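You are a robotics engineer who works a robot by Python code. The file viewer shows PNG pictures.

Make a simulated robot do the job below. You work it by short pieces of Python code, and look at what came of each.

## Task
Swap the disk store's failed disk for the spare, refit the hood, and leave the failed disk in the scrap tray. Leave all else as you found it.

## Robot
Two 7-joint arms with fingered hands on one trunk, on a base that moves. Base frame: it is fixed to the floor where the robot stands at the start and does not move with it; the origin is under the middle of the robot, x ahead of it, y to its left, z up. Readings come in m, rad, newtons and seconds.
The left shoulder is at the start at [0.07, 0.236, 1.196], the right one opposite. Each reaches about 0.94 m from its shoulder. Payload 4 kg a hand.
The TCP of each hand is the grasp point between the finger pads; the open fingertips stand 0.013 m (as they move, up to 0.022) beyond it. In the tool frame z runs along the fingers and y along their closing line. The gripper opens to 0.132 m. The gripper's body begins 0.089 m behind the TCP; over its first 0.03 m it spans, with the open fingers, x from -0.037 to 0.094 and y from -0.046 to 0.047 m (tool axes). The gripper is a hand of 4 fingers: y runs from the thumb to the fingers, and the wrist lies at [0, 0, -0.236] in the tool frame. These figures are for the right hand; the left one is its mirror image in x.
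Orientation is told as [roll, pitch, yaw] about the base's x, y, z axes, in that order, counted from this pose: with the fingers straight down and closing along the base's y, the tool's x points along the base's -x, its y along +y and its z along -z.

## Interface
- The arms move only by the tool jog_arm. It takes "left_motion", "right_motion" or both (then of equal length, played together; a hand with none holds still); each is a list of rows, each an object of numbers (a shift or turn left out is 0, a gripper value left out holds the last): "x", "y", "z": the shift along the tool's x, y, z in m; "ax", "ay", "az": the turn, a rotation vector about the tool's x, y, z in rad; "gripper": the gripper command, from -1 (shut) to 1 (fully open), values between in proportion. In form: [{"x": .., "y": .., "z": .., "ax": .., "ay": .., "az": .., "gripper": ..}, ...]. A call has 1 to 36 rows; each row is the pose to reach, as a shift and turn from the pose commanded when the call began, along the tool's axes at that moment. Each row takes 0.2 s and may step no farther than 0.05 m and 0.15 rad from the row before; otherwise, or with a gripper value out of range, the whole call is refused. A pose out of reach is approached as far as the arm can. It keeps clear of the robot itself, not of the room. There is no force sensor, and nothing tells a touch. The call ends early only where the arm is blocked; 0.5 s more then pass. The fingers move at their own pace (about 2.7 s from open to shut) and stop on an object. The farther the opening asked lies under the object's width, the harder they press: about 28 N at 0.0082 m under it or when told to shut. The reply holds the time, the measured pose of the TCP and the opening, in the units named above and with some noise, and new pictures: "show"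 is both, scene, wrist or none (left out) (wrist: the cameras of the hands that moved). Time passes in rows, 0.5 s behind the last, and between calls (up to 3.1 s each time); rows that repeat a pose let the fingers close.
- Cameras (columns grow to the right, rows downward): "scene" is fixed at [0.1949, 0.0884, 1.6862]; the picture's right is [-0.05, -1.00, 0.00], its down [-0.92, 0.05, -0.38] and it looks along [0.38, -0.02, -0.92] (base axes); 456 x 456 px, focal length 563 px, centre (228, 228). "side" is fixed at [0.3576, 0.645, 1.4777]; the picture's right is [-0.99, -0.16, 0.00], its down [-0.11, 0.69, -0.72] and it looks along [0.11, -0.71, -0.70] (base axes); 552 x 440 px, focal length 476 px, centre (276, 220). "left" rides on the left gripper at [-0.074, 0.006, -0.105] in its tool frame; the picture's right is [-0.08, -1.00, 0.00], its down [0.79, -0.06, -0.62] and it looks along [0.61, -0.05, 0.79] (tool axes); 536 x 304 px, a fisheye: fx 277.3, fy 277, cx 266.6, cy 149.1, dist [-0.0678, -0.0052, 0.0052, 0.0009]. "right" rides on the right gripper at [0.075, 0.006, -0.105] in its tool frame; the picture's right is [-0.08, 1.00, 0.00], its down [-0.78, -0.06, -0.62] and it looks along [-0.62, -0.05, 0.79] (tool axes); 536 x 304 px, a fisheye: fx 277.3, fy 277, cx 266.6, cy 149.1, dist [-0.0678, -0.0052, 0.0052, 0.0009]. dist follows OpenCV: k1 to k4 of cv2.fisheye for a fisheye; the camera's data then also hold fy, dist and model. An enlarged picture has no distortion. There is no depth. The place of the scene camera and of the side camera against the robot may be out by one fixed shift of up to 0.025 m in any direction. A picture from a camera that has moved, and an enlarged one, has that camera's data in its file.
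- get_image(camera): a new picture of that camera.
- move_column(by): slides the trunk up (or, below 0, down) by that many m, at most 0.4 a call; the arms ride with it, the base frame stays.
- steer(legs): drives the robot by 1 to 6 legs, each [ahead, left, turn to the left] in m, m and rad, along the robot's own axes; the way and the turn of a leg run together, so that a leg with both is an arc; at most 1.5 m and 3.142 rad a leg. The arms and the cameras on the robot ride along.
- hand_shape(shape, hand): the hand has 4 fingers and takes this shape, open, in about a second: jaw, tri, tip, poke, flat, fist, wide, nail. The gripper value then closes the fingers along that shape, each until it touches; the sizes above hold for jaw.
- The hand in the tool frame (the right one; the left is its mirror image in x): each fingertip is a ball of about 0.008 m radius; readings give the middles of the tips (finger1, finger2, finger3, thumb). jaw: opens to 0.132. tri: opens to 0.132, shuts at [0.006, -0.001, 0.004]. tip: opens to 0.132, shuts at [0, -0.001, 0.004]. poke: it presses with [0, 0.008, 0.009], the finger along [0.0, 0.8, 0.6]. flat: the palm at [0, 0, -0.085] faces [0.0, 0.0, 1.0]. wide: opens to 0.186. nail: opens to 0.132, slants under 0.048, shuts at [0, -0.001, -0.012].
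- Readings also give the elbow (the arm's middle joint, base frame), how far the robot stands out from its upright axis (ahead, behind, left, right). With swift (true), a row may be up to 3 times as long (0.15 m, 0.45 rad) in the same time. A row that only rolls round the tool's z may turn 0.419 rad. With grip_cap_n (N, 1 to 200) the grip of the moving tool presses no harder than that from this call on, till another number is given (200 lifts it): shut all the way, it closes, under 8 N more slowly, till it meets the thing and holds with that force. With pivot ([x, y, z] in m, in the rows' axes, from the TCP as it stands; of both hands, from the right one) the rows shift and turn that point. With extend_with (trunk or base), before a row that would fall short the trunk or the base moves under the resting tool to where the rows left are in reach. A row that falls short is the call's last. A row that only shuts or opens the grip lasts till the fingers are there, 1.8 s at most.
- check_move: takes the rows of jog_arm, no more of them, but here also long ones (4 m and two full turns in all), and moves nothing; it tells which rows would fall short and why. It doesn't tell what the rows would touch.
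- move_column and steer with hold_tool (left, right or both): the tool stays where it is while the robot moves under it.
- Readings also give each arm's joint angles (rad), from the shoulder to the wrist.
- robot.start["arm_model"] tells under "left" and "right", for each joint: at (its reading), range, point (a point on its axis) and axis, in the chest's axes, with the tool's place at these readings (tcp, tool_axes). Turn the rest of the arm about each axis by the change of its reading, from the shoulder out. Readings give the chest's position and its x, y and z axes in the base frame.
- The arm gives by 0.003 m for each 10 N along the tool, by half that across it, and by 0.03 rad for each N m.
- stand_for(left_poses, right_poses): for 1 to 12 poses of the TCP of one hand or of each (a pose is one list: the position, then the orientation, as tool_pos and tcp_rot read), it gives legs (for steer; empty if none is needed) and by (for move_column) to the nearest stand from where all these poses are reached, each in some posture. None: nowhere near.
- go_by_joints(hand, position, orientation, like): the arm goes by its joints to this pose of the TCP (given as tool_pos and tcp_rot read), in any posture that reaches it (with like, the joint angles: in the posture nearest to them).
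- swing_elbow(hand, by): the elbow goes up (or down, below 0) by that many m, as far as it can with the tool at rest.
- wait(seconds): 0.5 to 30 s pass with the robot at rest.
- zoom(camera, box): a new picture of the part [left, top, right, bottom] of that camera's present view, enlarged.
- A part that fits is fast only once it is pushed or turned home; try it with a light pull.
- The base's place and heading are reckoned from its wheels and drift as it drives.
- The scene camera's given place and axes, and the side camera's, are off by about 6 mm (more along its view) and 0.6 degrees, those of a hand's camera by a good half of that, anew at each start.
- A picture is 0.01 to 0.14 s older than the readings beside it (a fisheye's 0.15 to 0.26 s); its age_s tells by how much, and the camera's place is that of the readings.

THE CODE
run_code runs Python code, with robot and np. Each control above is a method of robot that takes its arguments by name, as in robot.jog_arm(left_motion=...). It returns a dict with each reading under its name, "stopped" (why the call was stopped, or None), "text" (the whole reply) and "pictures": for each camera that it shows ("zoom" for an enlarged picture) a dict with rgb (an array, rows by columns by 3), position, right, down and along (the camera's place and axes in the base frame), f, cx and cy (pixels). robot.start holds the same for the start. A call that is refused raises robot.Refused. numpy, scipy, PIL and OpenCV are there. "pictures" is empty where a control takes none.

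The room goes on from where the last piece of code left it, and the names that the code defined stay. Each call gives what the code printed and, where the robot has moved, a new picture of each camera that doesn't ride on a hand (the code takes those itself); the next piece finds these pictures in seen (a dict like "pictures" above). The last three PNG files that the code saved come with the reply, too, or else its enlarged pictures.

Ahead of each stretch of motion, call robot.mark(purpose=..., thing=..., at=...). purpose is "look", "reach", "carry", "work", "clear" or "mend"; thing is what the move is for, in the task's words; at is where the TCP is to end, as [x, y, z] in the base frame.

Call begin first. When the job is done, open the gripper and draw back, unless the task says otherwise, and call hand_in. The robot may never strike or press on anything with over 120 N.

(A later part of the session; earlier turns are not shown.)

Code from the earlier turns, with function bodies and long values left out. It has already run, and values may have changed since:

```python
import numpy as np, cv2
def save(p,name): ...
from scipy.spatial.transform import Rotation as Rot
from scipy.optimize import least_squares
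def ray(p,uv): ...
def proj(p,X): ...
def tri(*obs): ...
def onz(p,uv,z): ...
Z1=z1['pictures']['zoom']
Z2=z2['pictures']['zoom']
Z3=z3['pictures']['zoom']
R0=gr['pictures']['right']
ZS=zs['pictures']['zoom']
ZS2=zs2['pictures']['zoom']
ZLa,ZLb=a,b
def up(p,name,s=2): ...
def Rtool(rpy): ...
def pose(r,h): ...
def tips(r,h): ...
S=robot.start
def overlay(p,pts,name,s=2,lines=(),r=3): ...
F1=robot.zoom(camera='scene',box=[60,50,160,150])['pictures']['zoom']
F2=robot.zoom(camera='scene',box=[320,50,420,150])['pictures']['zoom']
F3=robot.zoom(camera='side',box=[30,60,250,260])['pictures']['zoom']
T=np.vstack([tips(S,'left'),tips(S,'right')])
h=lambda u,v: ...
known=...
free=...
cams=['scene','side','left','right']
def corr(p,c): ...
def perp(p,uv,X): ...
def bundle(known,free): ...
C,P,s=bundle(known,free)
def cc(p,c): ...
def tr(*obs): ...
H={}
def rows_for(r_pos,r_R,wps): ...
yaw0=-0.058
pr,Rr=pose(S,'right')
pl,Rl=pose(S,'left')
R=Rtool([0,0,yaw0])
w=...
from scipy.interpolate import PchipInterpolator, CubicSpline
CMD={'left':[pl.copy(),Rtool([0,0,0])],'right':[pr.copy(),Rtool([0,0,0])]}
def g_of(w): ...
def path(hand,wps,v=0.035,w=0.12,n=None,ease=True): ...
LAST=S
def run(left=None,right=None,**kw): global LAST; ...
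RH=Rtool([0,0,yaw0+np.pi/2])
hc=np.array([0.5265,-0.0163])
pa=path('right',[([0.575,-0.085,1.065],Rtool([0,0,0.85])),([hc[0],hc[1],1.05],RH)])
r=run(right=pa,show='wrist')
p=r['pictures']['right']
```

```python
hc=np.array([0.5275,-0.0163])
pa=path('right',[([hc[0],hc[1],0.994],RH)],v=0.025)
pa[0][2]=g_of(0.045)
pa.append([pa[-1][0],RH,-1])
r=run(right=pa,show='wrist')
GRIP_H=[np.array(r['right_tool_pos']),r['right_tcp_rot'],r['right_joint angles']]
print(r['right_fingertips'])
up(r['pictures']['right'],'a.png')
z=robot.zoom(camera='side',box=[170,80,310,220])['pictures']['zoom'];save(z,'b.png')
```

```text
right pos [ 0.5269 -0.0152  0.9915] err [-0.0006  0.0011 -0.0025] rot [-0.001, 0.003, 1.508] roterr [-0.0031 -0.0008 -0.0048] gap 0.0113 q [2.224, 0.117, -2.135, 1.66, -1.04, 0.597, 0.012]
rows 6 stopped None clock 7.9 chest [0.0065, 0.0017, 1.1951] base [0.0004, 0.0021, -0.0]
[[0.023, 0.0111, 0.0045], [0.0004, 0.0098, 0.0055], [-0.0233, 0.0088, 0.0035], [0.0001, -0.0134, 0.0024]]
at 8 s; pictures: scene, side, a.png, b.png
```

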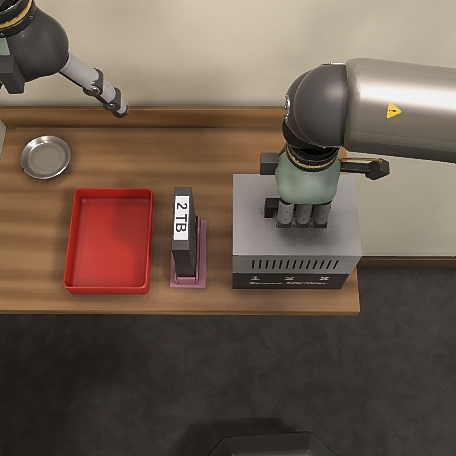

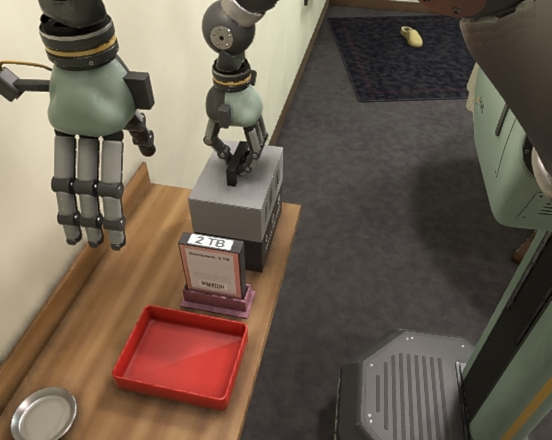

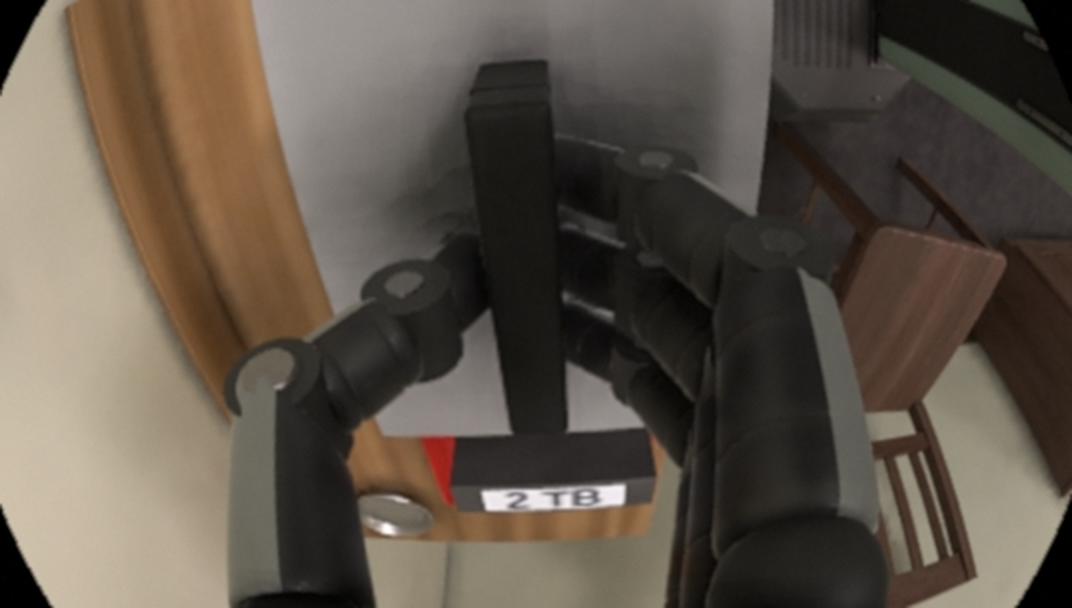

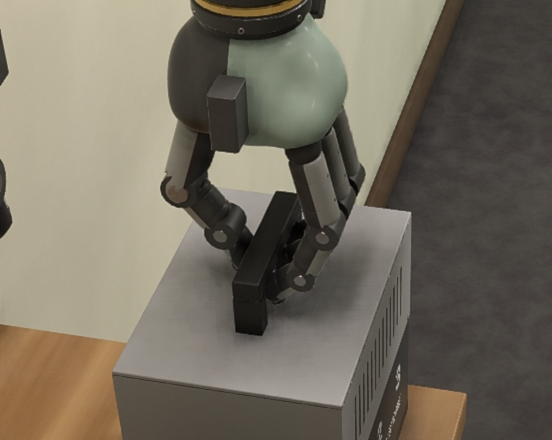

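```python
RG=r['pictures']['right']
robot.mark(purpose='carry',thing='hood',at=[0.52,-0.33,1.10])
pa=path('right',[([hc[0],hc[1],1.105],RH)],v=0.02)
r=run(right=pa,show='wrist')
print(r['right_fingertips'])
up(r['pictures']['right'],'a.png')
z=robot.zoom(camera='side',box=[150,60,350,280])['pictures']['zoom'];save(z,'b.png')
z=robot.zoom(camera='scene',box=[220,130,400,310])['pictures']['zoom'];save(z,'c.png')
```

```text
right pos [ 0.5263 -0.0142  1.1048] err [-0.0012  0.0021 -0.0002] rot [-0.003, 0.001, 1.51] roterr [-0.0012 -0.0029 -0.0028] gap 0.0036 q [2.421, 0.087, -2.122, 1.541, -1.145, 0.852, -0.108]
rows 8 stopped None clock 9.8 chest [0.0042, 0.0009, 1.1959] base [0.0003, 0.0021, -0.0]
[[0.0234, 0.0013, 0.0018], [0.0, 0.0076, 0.0039], [-0.0234, 0.0003, 0.001], [0.0004, -0.0037, -0.0005]]
at 10 s; pictures: scene, side, a.png, b.png, c.png
```

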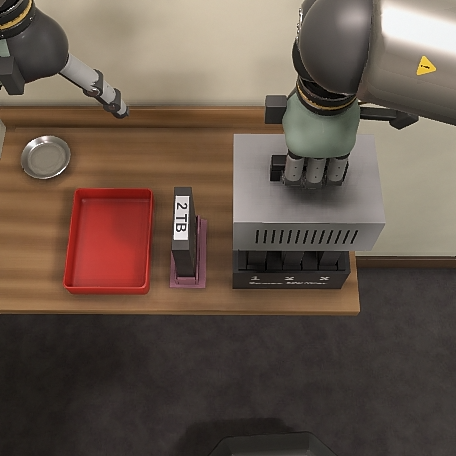

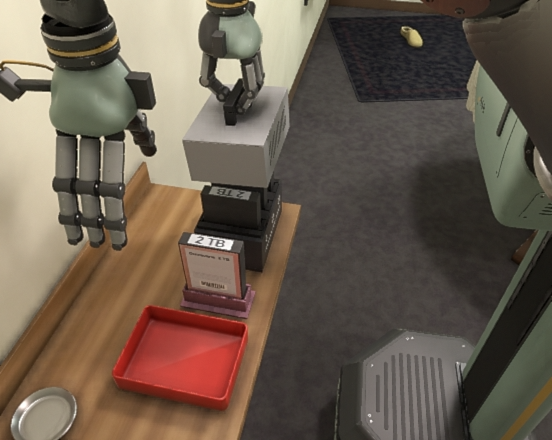

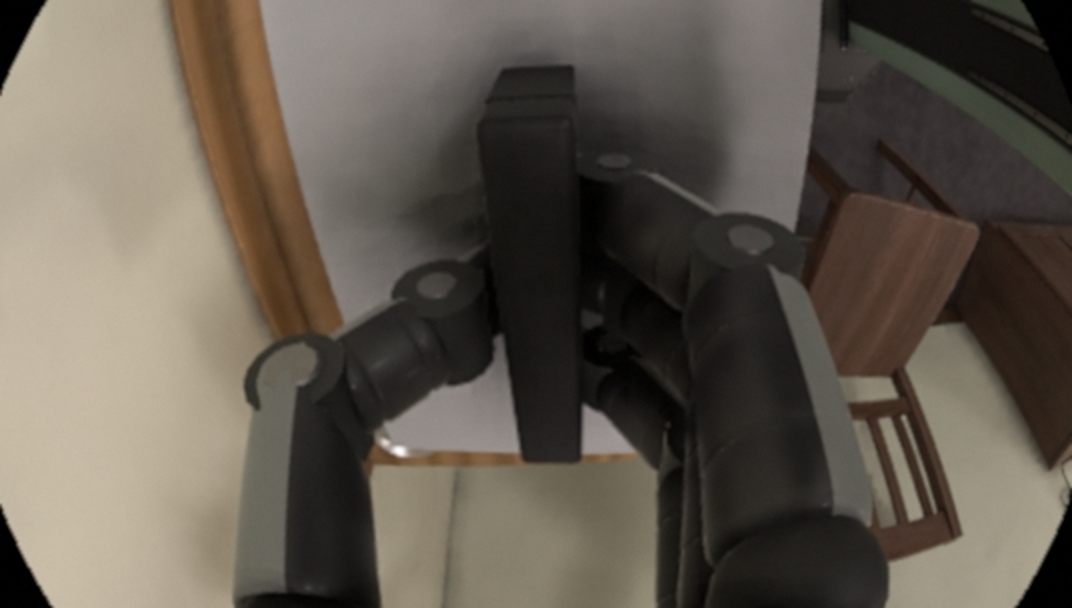

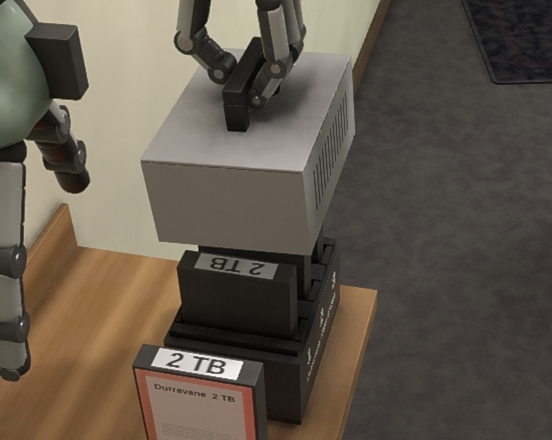

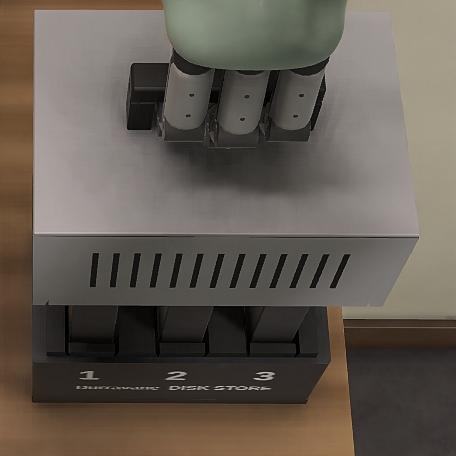

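```python
LIFT=dict(r=r,pic=r['pictures']['right'])
pa=path('right',[([0.515,-0.33,1.10],RH)],v=0.035)
r=run(right=pa,show='wrist')
up(r['pictures']['right'],'a.png')
B1=robot.zoom(camera='side',box=[170,150,310,290])['pictures']['zoom'];up(B1,'b.png')
B2=robot.zoom(camera='scene',box=[225,165,365,305])['pictures']['zoom'];up(B2,'c.png')
```

```text
right pos [ 0.5141 -0.3302  1.1001] err [-0.0009 -0.0002  0.0001] rot [-0.003, 0.001, 1.508] roterr [-0.0012 -0.0029 -0.0048] gap 0.0033 q [2.639, 0.668, -2.512, 1.756, -1.302, 0.721, -0.71]
rows 11 stopped None clock 13.0 chest [0.0049, -0.0009, 1.1947] base [0.0003, 0.0021, -0.0]
at 13 s; pictures: scene, side, a.png, b.png, c.png
```

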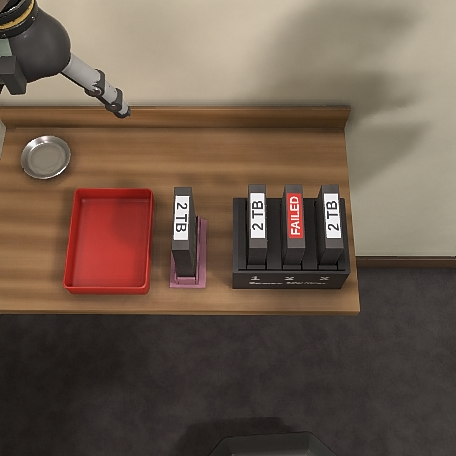

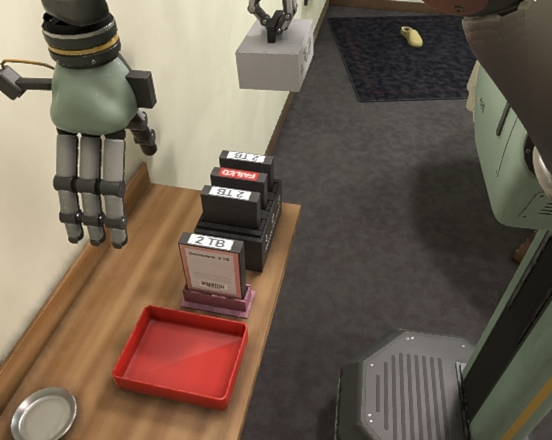

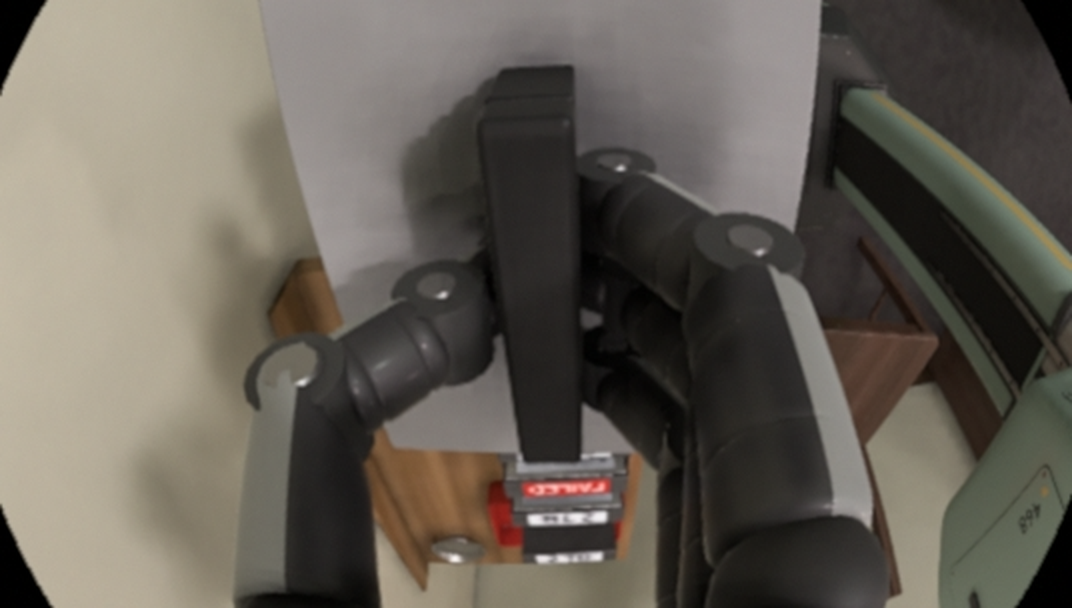

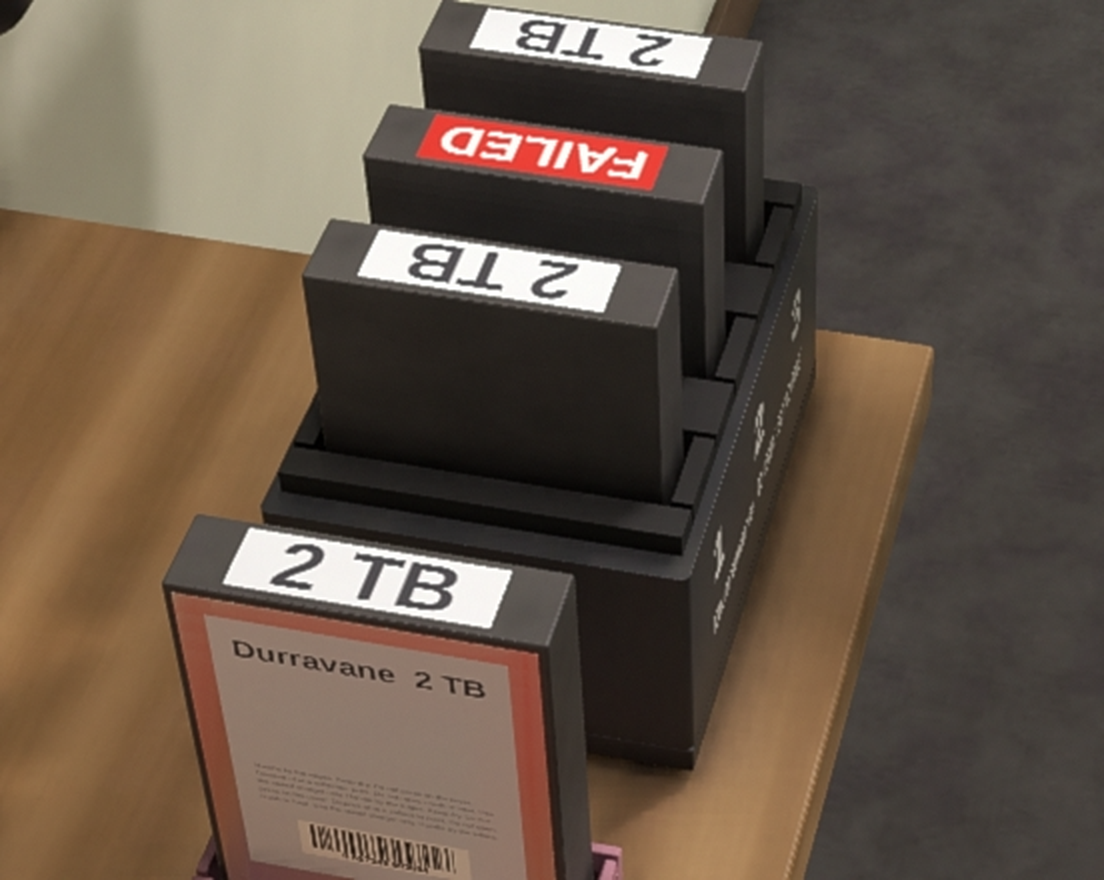

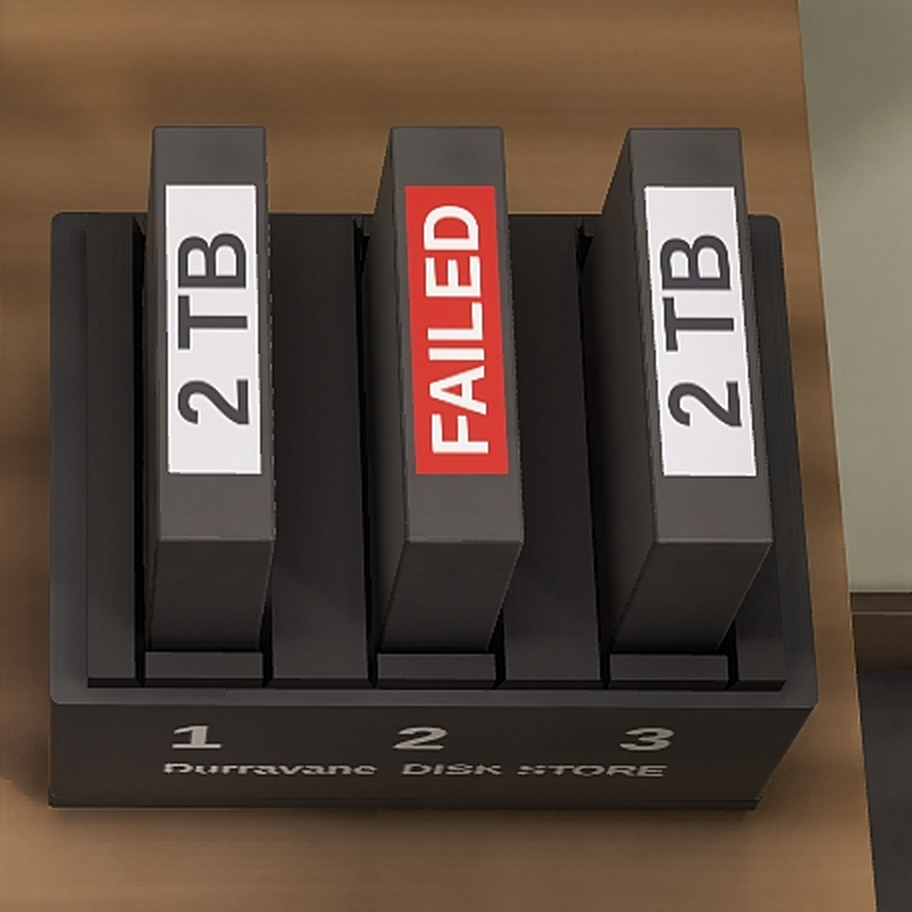

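```python
D={}
for n,a,b in [('d1FL',(152,127),(302,273)),('d1FR',(265,127),(329,220)),('d1NL',(156,540),(657,326)),('d1NR',(275,540),(677,268)),
 ('d2FL',(390,127),(362,156)),('d2FR',(503,127),(389,105)),('d2NL',(406,541),(703,202)),('d2NR',(524,541),(722,151)),
 ('d3FL',(627,128),(419,47)),('d3NL',(655,542),(745,90)),('d3NR',(774,542),(762,42)),
 ('l2FL',(405,186),(416,156)),('l2FR',(495,186),(436,115)),('l2NL',(415,473),(654,189)),('l2NR',(508,474),(669,146)),
 ('rimNL',(88,679),(686,541)),('rimFL',(88,217),(279,472)),('bodyNL',(52,702),(692,579)),('bodyFL',(52,213),(262,510)),('bodyNR',(818,706),(816,188)),
 ('end2L',(379,654),(717,376)),('end2R',(494,654),(731,316)),('end1L',(146,652),(672,503)),('end1R',(263,652),(690,432))]:
    D[n],e=tr(('scene',B2,h(*a)),('side',B1,h(*b)));print(n,D[n],e)
for k in('d1','d2','l2'):print(k,np.mean([D[k+s] for s in('FL','FR','NL','NR')],0))
print('spare',np.mean([P['s'+s] for s in('FL','FR','NL','NR')],0),np.mean([P['l'+s] for s in('FL','FR','NL','NR')],0))
v=(D['d2FL']+D['d2FR']+D['d1FL']+D['d1FR'])-(D['d2NL']+D['d2NR']+D['d1NL']+D['d1NR']);print('yaw',np.arctan2(v[1],v[0]))
v=(D['d1NL']+D['d1FL'])-(D['d3NL']+D['d3FL']);print('yaw',np.arctan2(v[1],v[0])-np.pi/2,np.linalg.norm(v)/4)
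v=(P['sFL']+P['sFR'])-(P['sNL']+P['sNR']);print('yaw spare',np.arctan2(v[1],v[0]))
TR=robot.zoom(camera='scene',box=[50,175,175,300])['pictures']['zoom'];up(TR,'a.png')
TR2=robot.zoom(camera='side',box=[100,290,265,420])['pictures']['zoom'];up(TR2,'b.png')
RZ=robot.zoom(camera='right',box=[240,215,325,290])['pictures']['zoom'];up(RZ,'c.png')
pl,Rl=CMD['left']
for seq in ([0.8,1.51],[-0.8,-1.63],[1.5,3.0,4.65]):
    w=[([0.55,0.1,1.08],Rtool([0,0,y])) for y in seq[:-1]]+[([0.527,-0.016,1.05],Rtool([0,0,seq[-1]])),([0.527,-0.016,0.925],Rtool([0,0,seq[-1]]))]
    print(seq,robot.check_move(left_motion=rows_for(pl,Rl,w))['text'])
```

```text
d1FL [0.5803 0.0474 0.9611] [0.0004, 0.0004]
d1FR [0.5798 0.0215 0.9591] [0.0003, 0.0003]
d1NL [0.4795 0.0532 0.9613] [0.0, 0.0]
d1NR [0.4786 0.0273 0.9602] [0.0, 0.0]
d2FL [ 0.5776 -0.0068  0.9603] [0.0002, 0.0002]
d2FR [ 0.5763 -0.0326  0.9596] [0.0, 0.0]
d2NL [ 0.4762 -0.0009  0.9614] [0.0001, 0.0001]
d2NR [ 0.4753 -0.0267  0.9599] [0.0002, 0.0002]
d3FL [ 0.574  -0.0606  0.9607] [0.0, 0.0]
d3NL [ 0.4731 -0.0548  0.9612] [0.0002, 0.0002]
d3NR [ 0.4721 -0.0809  0.96  ] [0.0002, 0.0002]
l2FL [ 0.562  -0.0088  0.9609] [0.0, 0.0]
l2FR [ 0.5611 -0.0291  0.9604] [0.0, 0.0]
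l2NL [ 0.4914 -0.0042  0.9617] [0.0005, 0.0005]
l2NR [ 0.4905 -0.0246  0.9614] [0.0002, 0.0002]
rimNL [0.4705 0.0676 0.8937] [0.0006, 0.0006]
rimFL [0.5906 0.0604 0.8946] [0.0006, 0.0006]
bodyNL [0.4674 0.0762 0.8875] [0.0006, 0.0006]
bodyFL [0.5948 0.069  0.8874] [0.0002, 0.0002]
bodyNR [ 0.4576 -0.103   0.887 ] [0.0, 0.0]
end2L [ 0.473  -0.0005  0.8949] [0.0003, 0.0003]
end2R [ 0.4724 -0.0275  0.8949] [0.0006, 0.0006]
end1L [0.4768 0.0537 0.8939] [0.0002, 0.0002]
end1R [0.4755 0.0264 0.8961] [0.0007, 0.0007]
d1 [0.5295 0.0373 0.9604]
d2 [ 0.5263 -0.0168  0.9603]
l2 [ 0.5263 -0.0167  0.9611]
spare [0.536  0.1479 0.9508] [0.5362 0.1481 0.9515]
yaw -0.058419480003250895
yaw -0.05897121518517645 0.05409663267920068
yaw spare -0.05377851481487332
[0.8, 1.51] every row is in reach
left fingertips at the last pose, as now bent (base frame): [[0.452, 0.011, 0.921], [0.451, -0.012, 0.921], [0.449, -0.035, 0.921], [0.6, -0.021, 0.922]]
[-0.8, -1.63] every row is in reach
left fingertips at the last pose, as now bent (base frame): [[0.597, -0.044, 0.921], [0.598, -0.021, 0.921], [0.6, 0.002, 0.921], [0.449, -0.012, 0.922]]
[1.5, 3.0, 4.65] every row is in reach
left fingertips at the last pose, as now bent (base frame): [[0.597, -0.044, 0.921], [0.598, -0.021, 0.921], [0.6, 0.002, 0.921], [0.449, -0.012, 0.922]]
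at 13 s; pictures: scene, side, a.png, b.png, c.png
```

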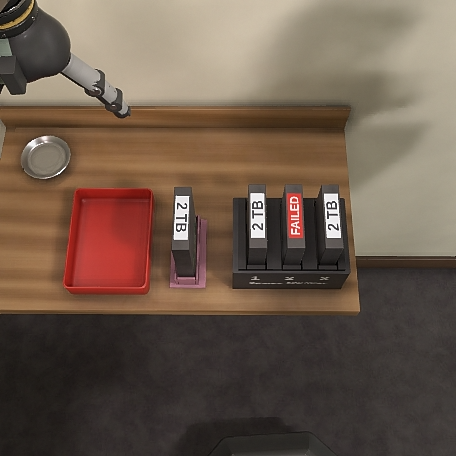

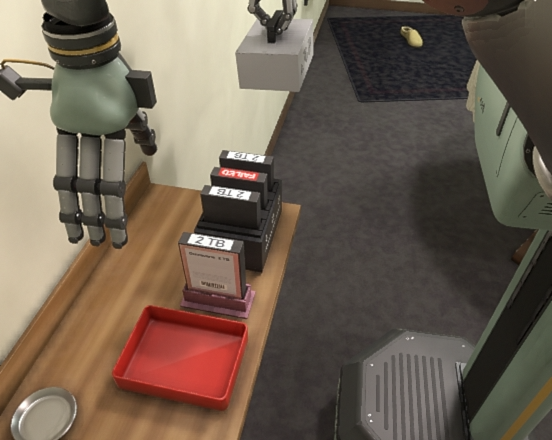

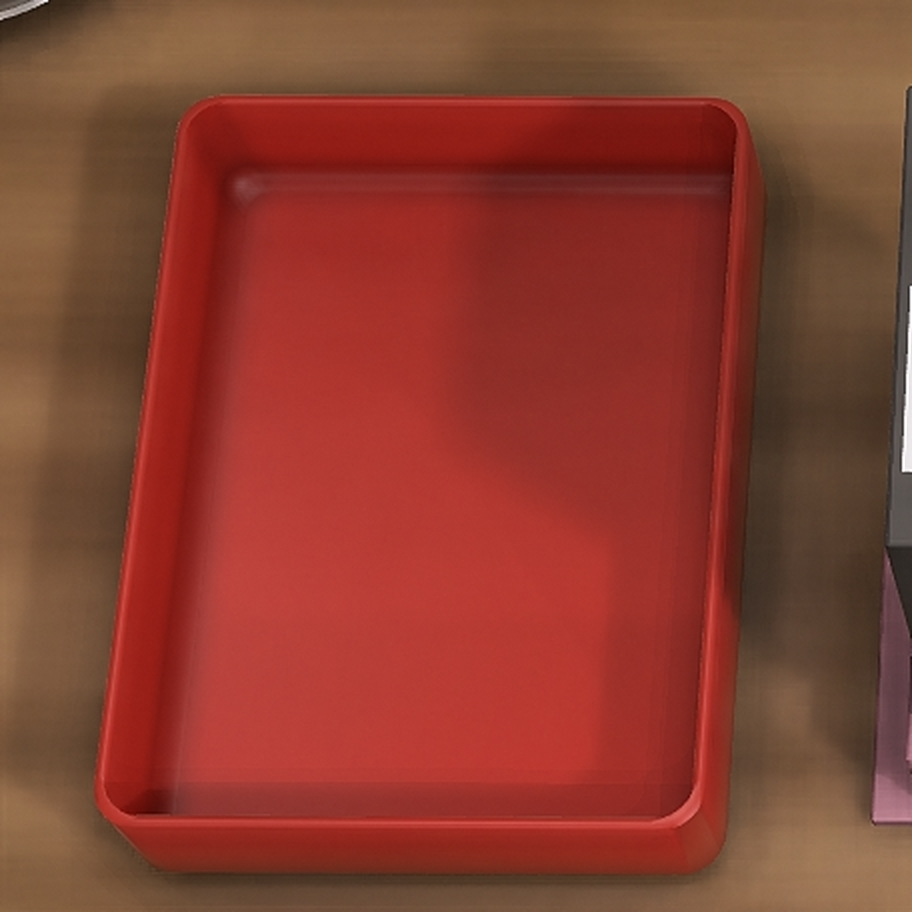

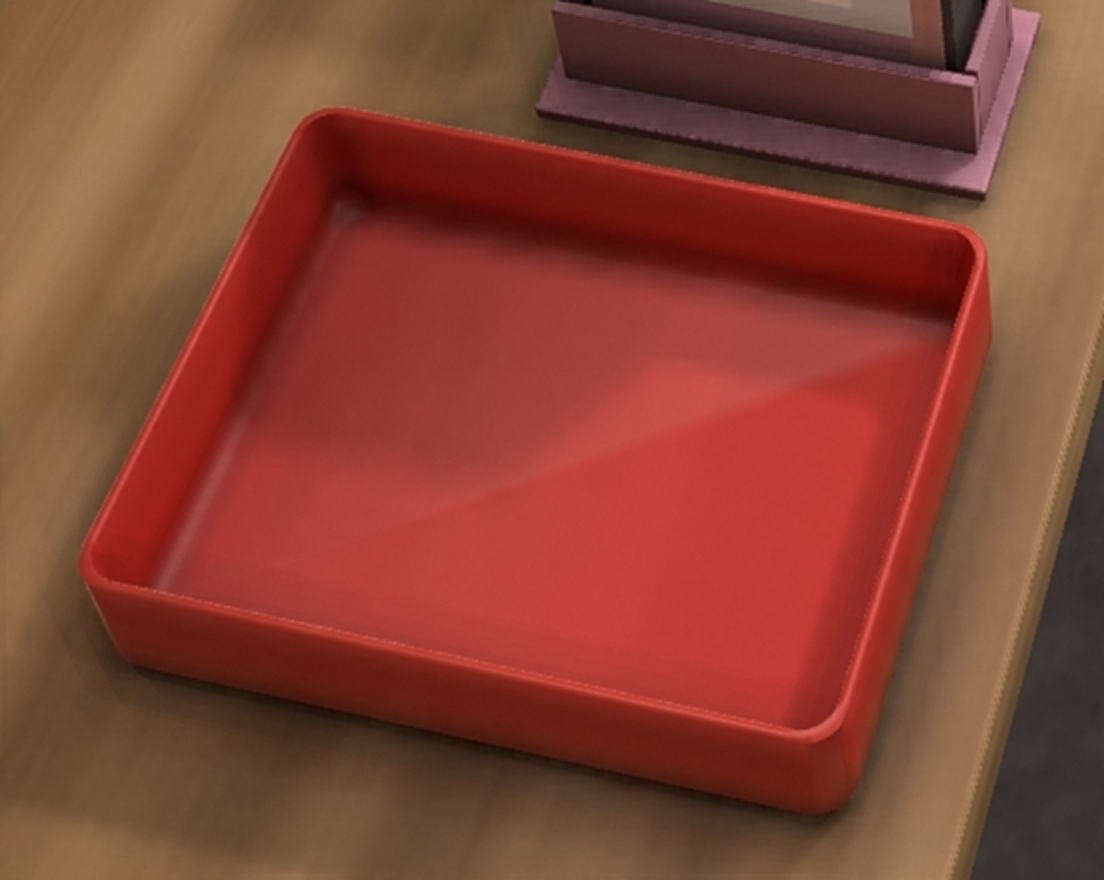

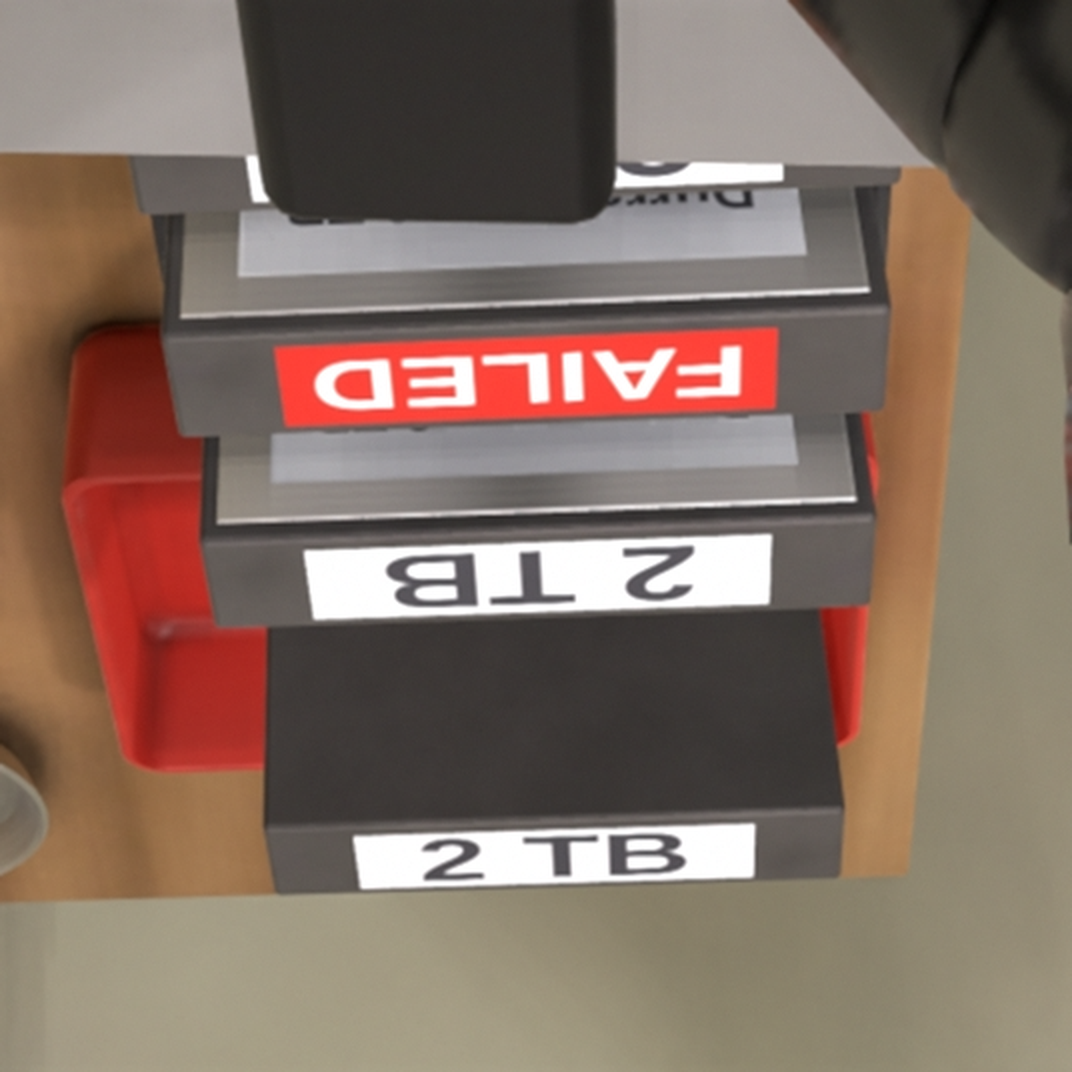

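```python
for n,uv in dict(Fa=(250,104),Fb=(690,104),Na=(160,817),Nb=(640,820),La=(183,160),Lb=(108,770),Ra=(736,160),Rb=(697,770)).items():print(n,onz(cc(TR,'scene'),h(*uv),0.838))
# hand-camera corrections in the tool frame
pl0,Rl0=pose(S,'left');CL=np.r_[Rl0.T@C['left'][:3],Rl0.T@C['left'][3:]]
def cl(p,r):
    _,R=pose(r,'left');return corr(p,np.r_[R@CL[:3],R@CL[3:]])
yaw0=-0.0585
RD=Rtool([0,0,yaw0+np.pi/2]);bay=np.array([0.5263,-0.0168])
robot.mark(purpose='reach',thing='failed disk',at=[bay[0],bay[1],0.932])
r=robot.hand_shape(shape='tip',hand='left');print(r['left_fingertips'],r['left_finger_gap'],r['left_tool_pos'])
pa=path('left',[([0.545,0.09,1.085],Rtool([0,0,1.0])),([bay[0],bay[1],1.01],RD)],v=0.04,w=0.135)
r=run(left=pa,show='wrist');rA=r
print(r['left_fingertips'])
LA=r['pictures']['left']
overlay(cl(LA,r),[D[k] for k in D if k[0] in 'dl'],'a.png')
```

```text
Fa [0.6487 0.3224 0.838 ]
Fb [0.6431 0.2185 0.838 ]
Na [0.4742 0.3341 0.838 ]
Nb [0.4679 0.2287 0.838 ]
La [0.6349 0.3374 0.838 ]
Lb [0.4856 0.3462 0.838 ]
Ra [0.6278 0.2077 0.838 ]
Rb [0.4787 0.2163 0.838 ]
[[-0.023, 0.1017, -0.0103], [-0.0007, 0.0741, 0.0054], [0.0226, 0.1019, -0.0115], [0.0006, -0.0762, 0.0025]] 0.1321 [0.5791, 0.2756, 1.1671]
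left pos [ 0.5234 -0.0175  1.0107] err [-0.0029 -0.0007  0.0007] rot [0.006, -0.003, 1.513] roterr [0.0033 0.0058 0.0007] gap 0.1321 q [2.161, 0.065, -1.993, 1.545, -1.213, 0.6, -0.168]
rows 14 stopped None clock 17.9 chest [0.0041, -0.0017, 1.1937] base [0.0003, 0.0021, -0.0]
[[-0.0229, 0.1002, -0.011], [-0.0007, 0.0741, 0.0054], [0.0232, 0.1016, -0.011], [0.0003, -0.0762, 0.004]]
at 18 s; pictures: scene, side, a.png
```

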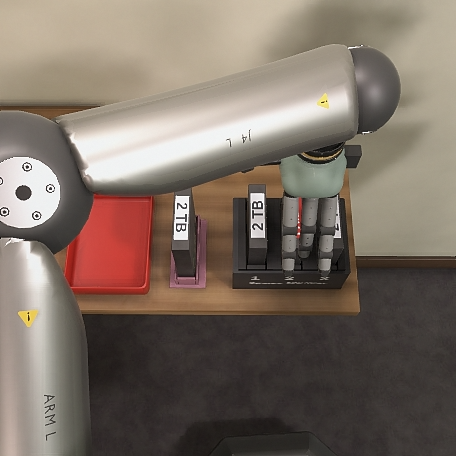

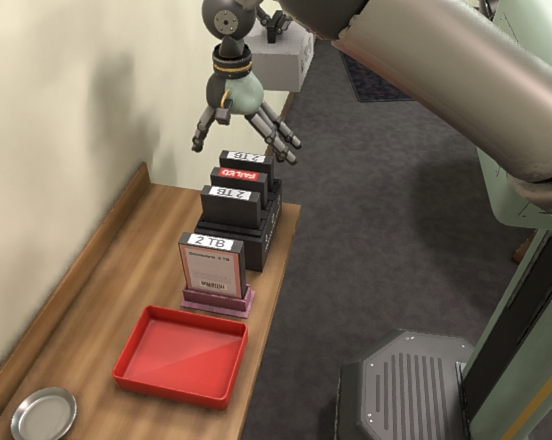

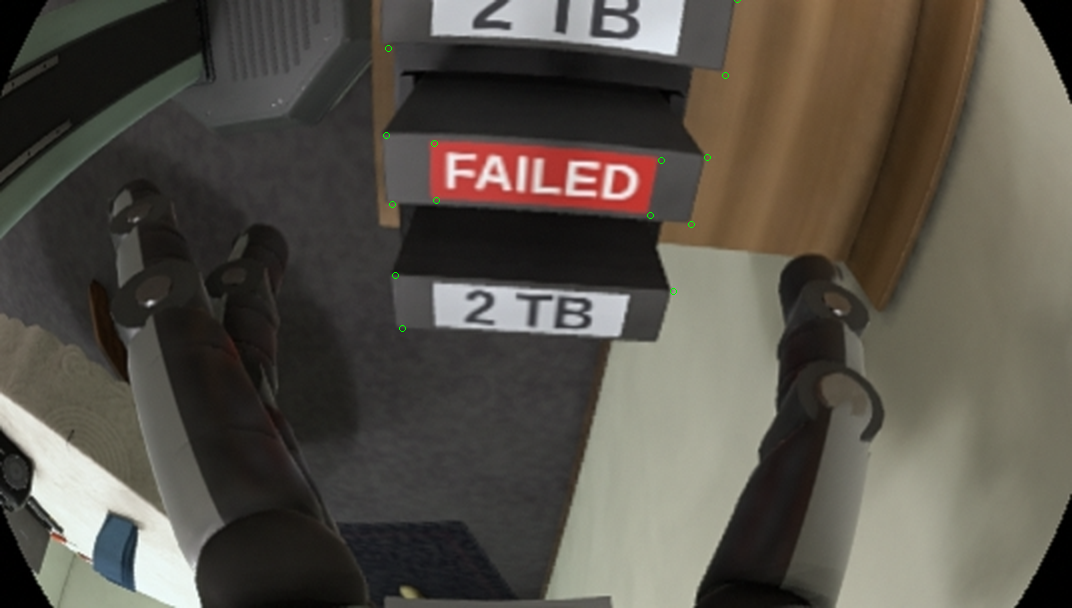

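```python
Tl=tips(rA,'left');print(Tl)
G1=robot.zoom(camera='side',box=[180,100,310,200])['pictures']['zoom'];overlay(cc(G1,'side'),Tl,'a.png')
G2=robot.zoom(camera='scene',box=[255,185,355,285])['pictures']['zoom'];overlay(cc(G2,'scene'),Tl,'b.png')
gz=robot.zoom(camera='left',box=[90,0,450,200]);G3=gz['pictures']['zoom'];overlay(cl(G3,rA),list(Tl)+[D[k] for k in D if k[0] in 'dl'],'c.png')
print(gz.keys())
```

```text
[[ 0.4248  0.0111  1.0224]
 [ 0.4494 -0.0125  1.0057]
 [ 0.4207 -0.0348  1.0222]
 [ 0.5994 -0.0222  1.0062]]
dict_keys(['stopped', 'text', '1.01 times; it has an f, cx and cy of its own', 'pictures'])
at 18 s; pictures: a.png, b.png, c.png
```

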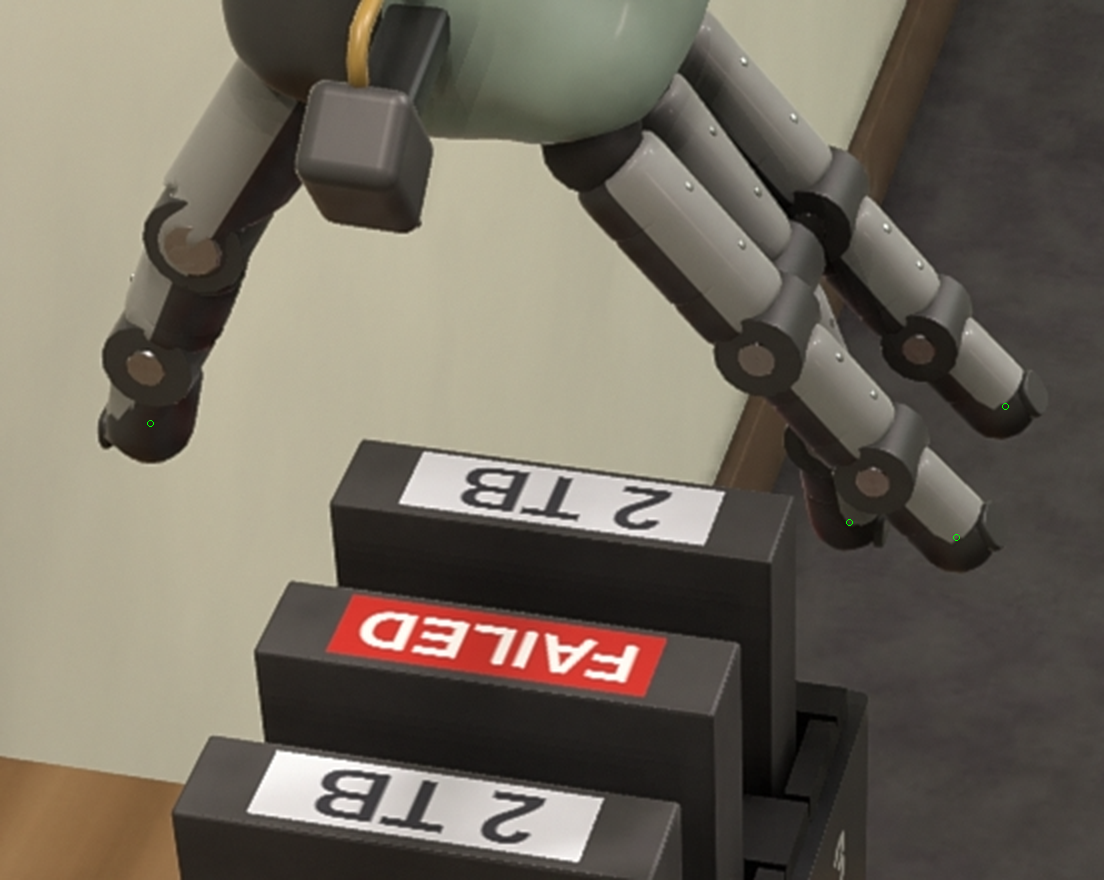

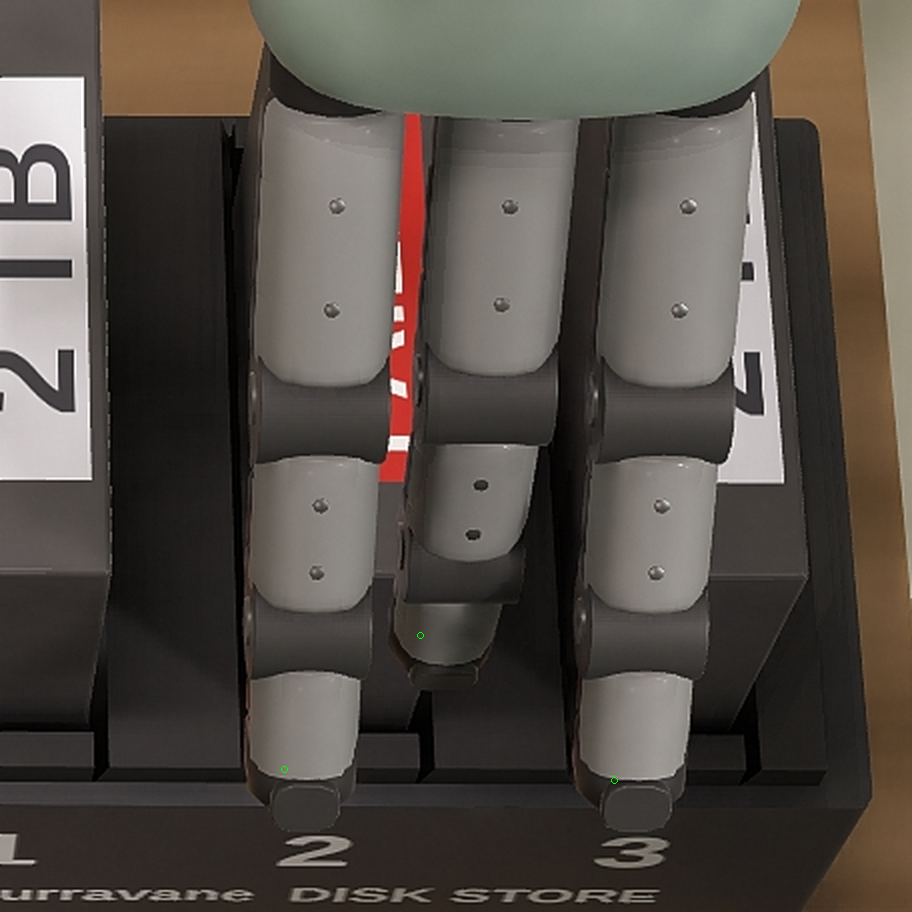

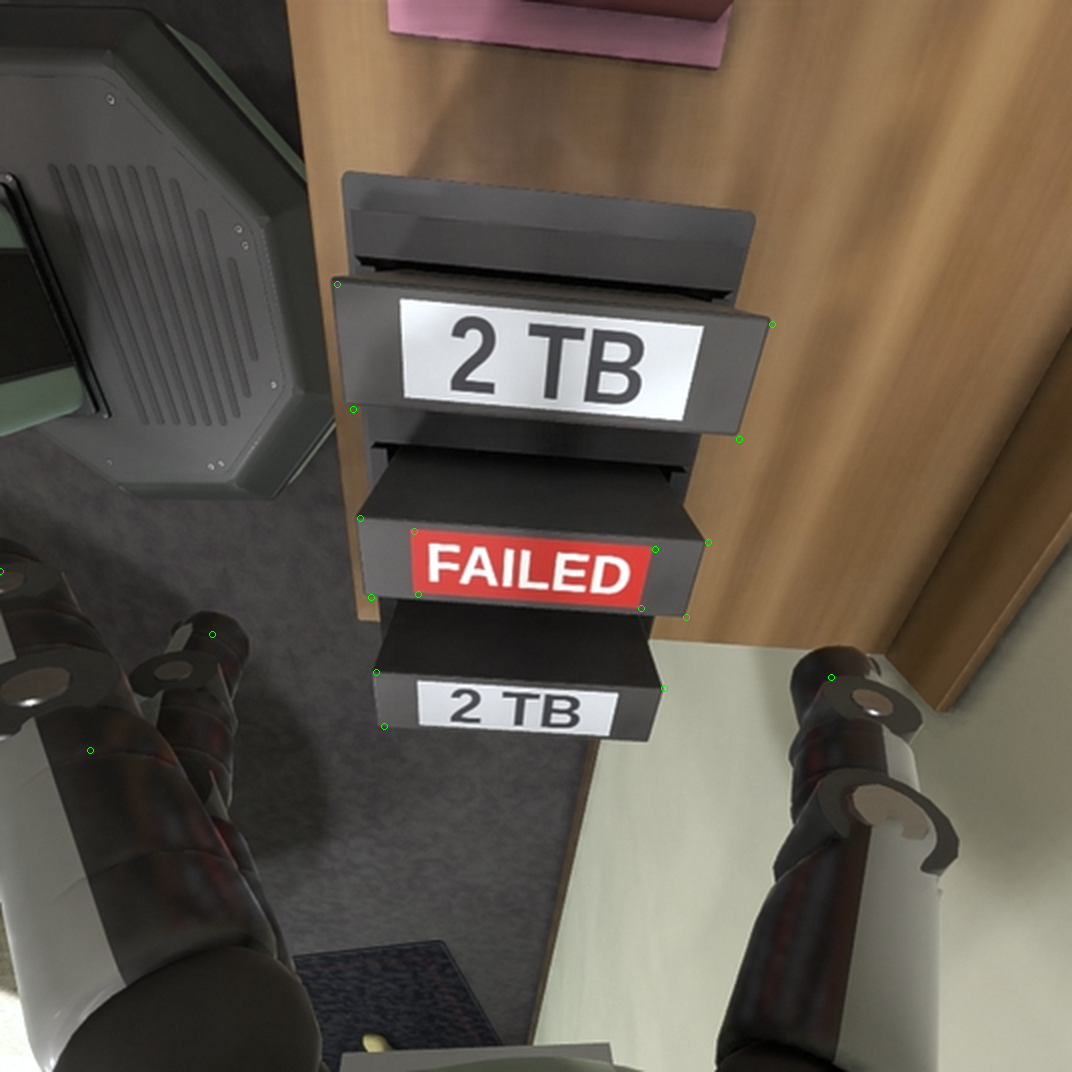

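```python
print({k:v for k,v in G2.items() if k!='rgb'})
for k in('d3NR','d1NR','bodyNR','end1R','end2R'):print(k,proj(cc(G2,'scene'),D[k])*2)
for X,uv in zip(Tl[:3],[(302,765),(444,632),(630,765)]):print(perp(cc(G2,'scene'),h(*uv),X))
for X,uv in zip(Tl,[(957,530),(846,510),(1001,399),(152,422)]):print(perp(cc(G1,'side'),h(*uv),X))
print(perp(cc(F1,'scene'),h(553,562),T[3]))
a=robot.zoom(camera='left',box=[375,110,445,175])['pictures']['zoom'];overlay(cl(a,rA),list(Tl),'a.png',s=1)
b=robot.zoom(camera='left',box=[95,100,160,160])['pictures']['zoom'];overlay(cl(b,rA),list(Tl),'b.png',s=1)
print(a['f'],a['cx'],a['cy'],b['f'],b['cx'],b['cy'])
```

```text
{'position': array([0.1949, 0.0884, 1.6862]), 'right': array([-0.0492, -0.9988,  0.    ]), 'down': array([-0.9234,  0.0455, -0.3812]), 'along': array([ 0.3808, -0.0188, -0.9245]), 'f': 2568.6, 'cx': -123.1, 'cy': 196.1, 'age_s': 0.135}
d3NR [[810.0473 577.2564]]
d1NR [[111.5834 573.0139]]
bodyNR [[871.7205 805.7956]]
end1R [[ 95.1049 726.1034]]
end2R [[418.4296 729.4408]]
[-0.0004  0.0024 -0.0004]
[-0.0002  0.0034 -0.0006]
[-0.0018  0.0023 -0.001 ]
[-0.0001  0.0009 -0.0012]
[-0.0009  0.0014 -0.002 ]
[-0.001   0.0007 -0.0012]
[ 0.0002  0.0003 -0.0003]
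[0.0013 0.0019 0.0012]
1435.9 -599.4 310.3 1565.3 1177.1 399.7
at 18 s; pictures: a.png, b.png
```

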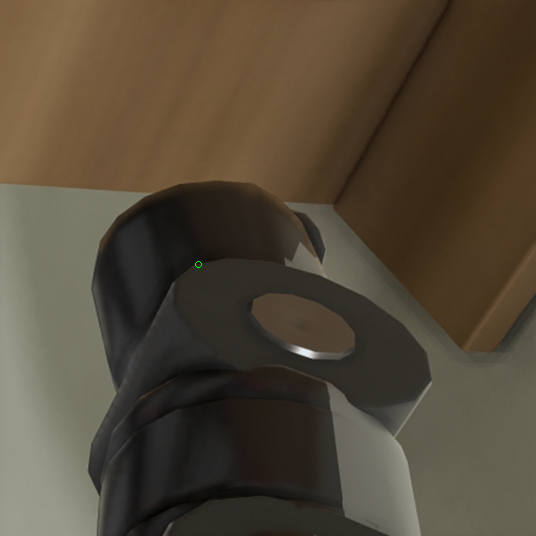

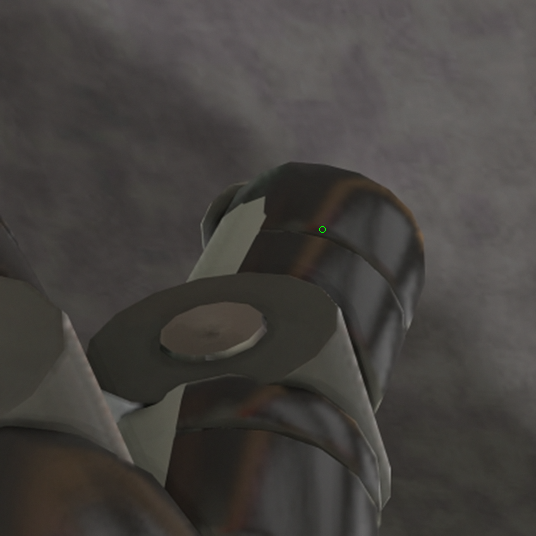

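```python
OFFL=np.array([-0.0005,0.0027,-0.001])   # left reading = measured place + OFFL
def rebase(hn,r):
    p,R=pose(r,hn);CMD[hn]=[p.copy(),R.copy()]
rebase('left',rA)
gD=np.array([bay[0]-0.001,bay[1],0.9425])+OFFL
pa=path('left',[(gD+[0,0,0.035],RD),(gD,RD)],v=0.025)
pa[-2][2]=g_of(0.122)
pa.append([gD,RD,None])
pa.append([gD,RD,g_of(0.085)])
r=run(left=pa,show='wrist');rG=r
print(r['left_fingertips'])
gz=robot.zoom(camera='left',box=[90,0,450,240])['pictures']['zoom'];LG=gz;overlay(cl(gz,r),list(tips(r,'left'))+[D[k] for k in D if k[0] in 'dl'],'a.png')
G1=robot.zoom(camera='side',box=[180,110,310,220])['pictures']['zoom'];up(G1,'b.png')
G2=robot.zoom(camera='scene',box=[235,180,355,300])['pictures']['zoom'];up(G2,'c.png')
```

```text
left pos [ 0.5261 -0.0145  0.9423] err [ 0.0013 -0.0004  0.0008] rot [0.0, 0.005, 1.512] roterr [-0.005   0.0003 -0.0003] gap 0.0961 q [2.039, 0.077, -2.028, 1.578, -1.143, 0.461, -0.134]
rows 7 stopped None clock 20.8 chest [0.0041, -0.0018, 1.1937] base [0.0003, 0.0021, -0.0]
[[-0.0232, 0.0906, -0.0031], [-0.0001, 0.0554, 0.0051], [0.0228, 0.0909, -0.0028], [0.0002, -0.0571, 0.0038]]
at 21 s; pictures: scene, side, a.png, b.png, c.png
```

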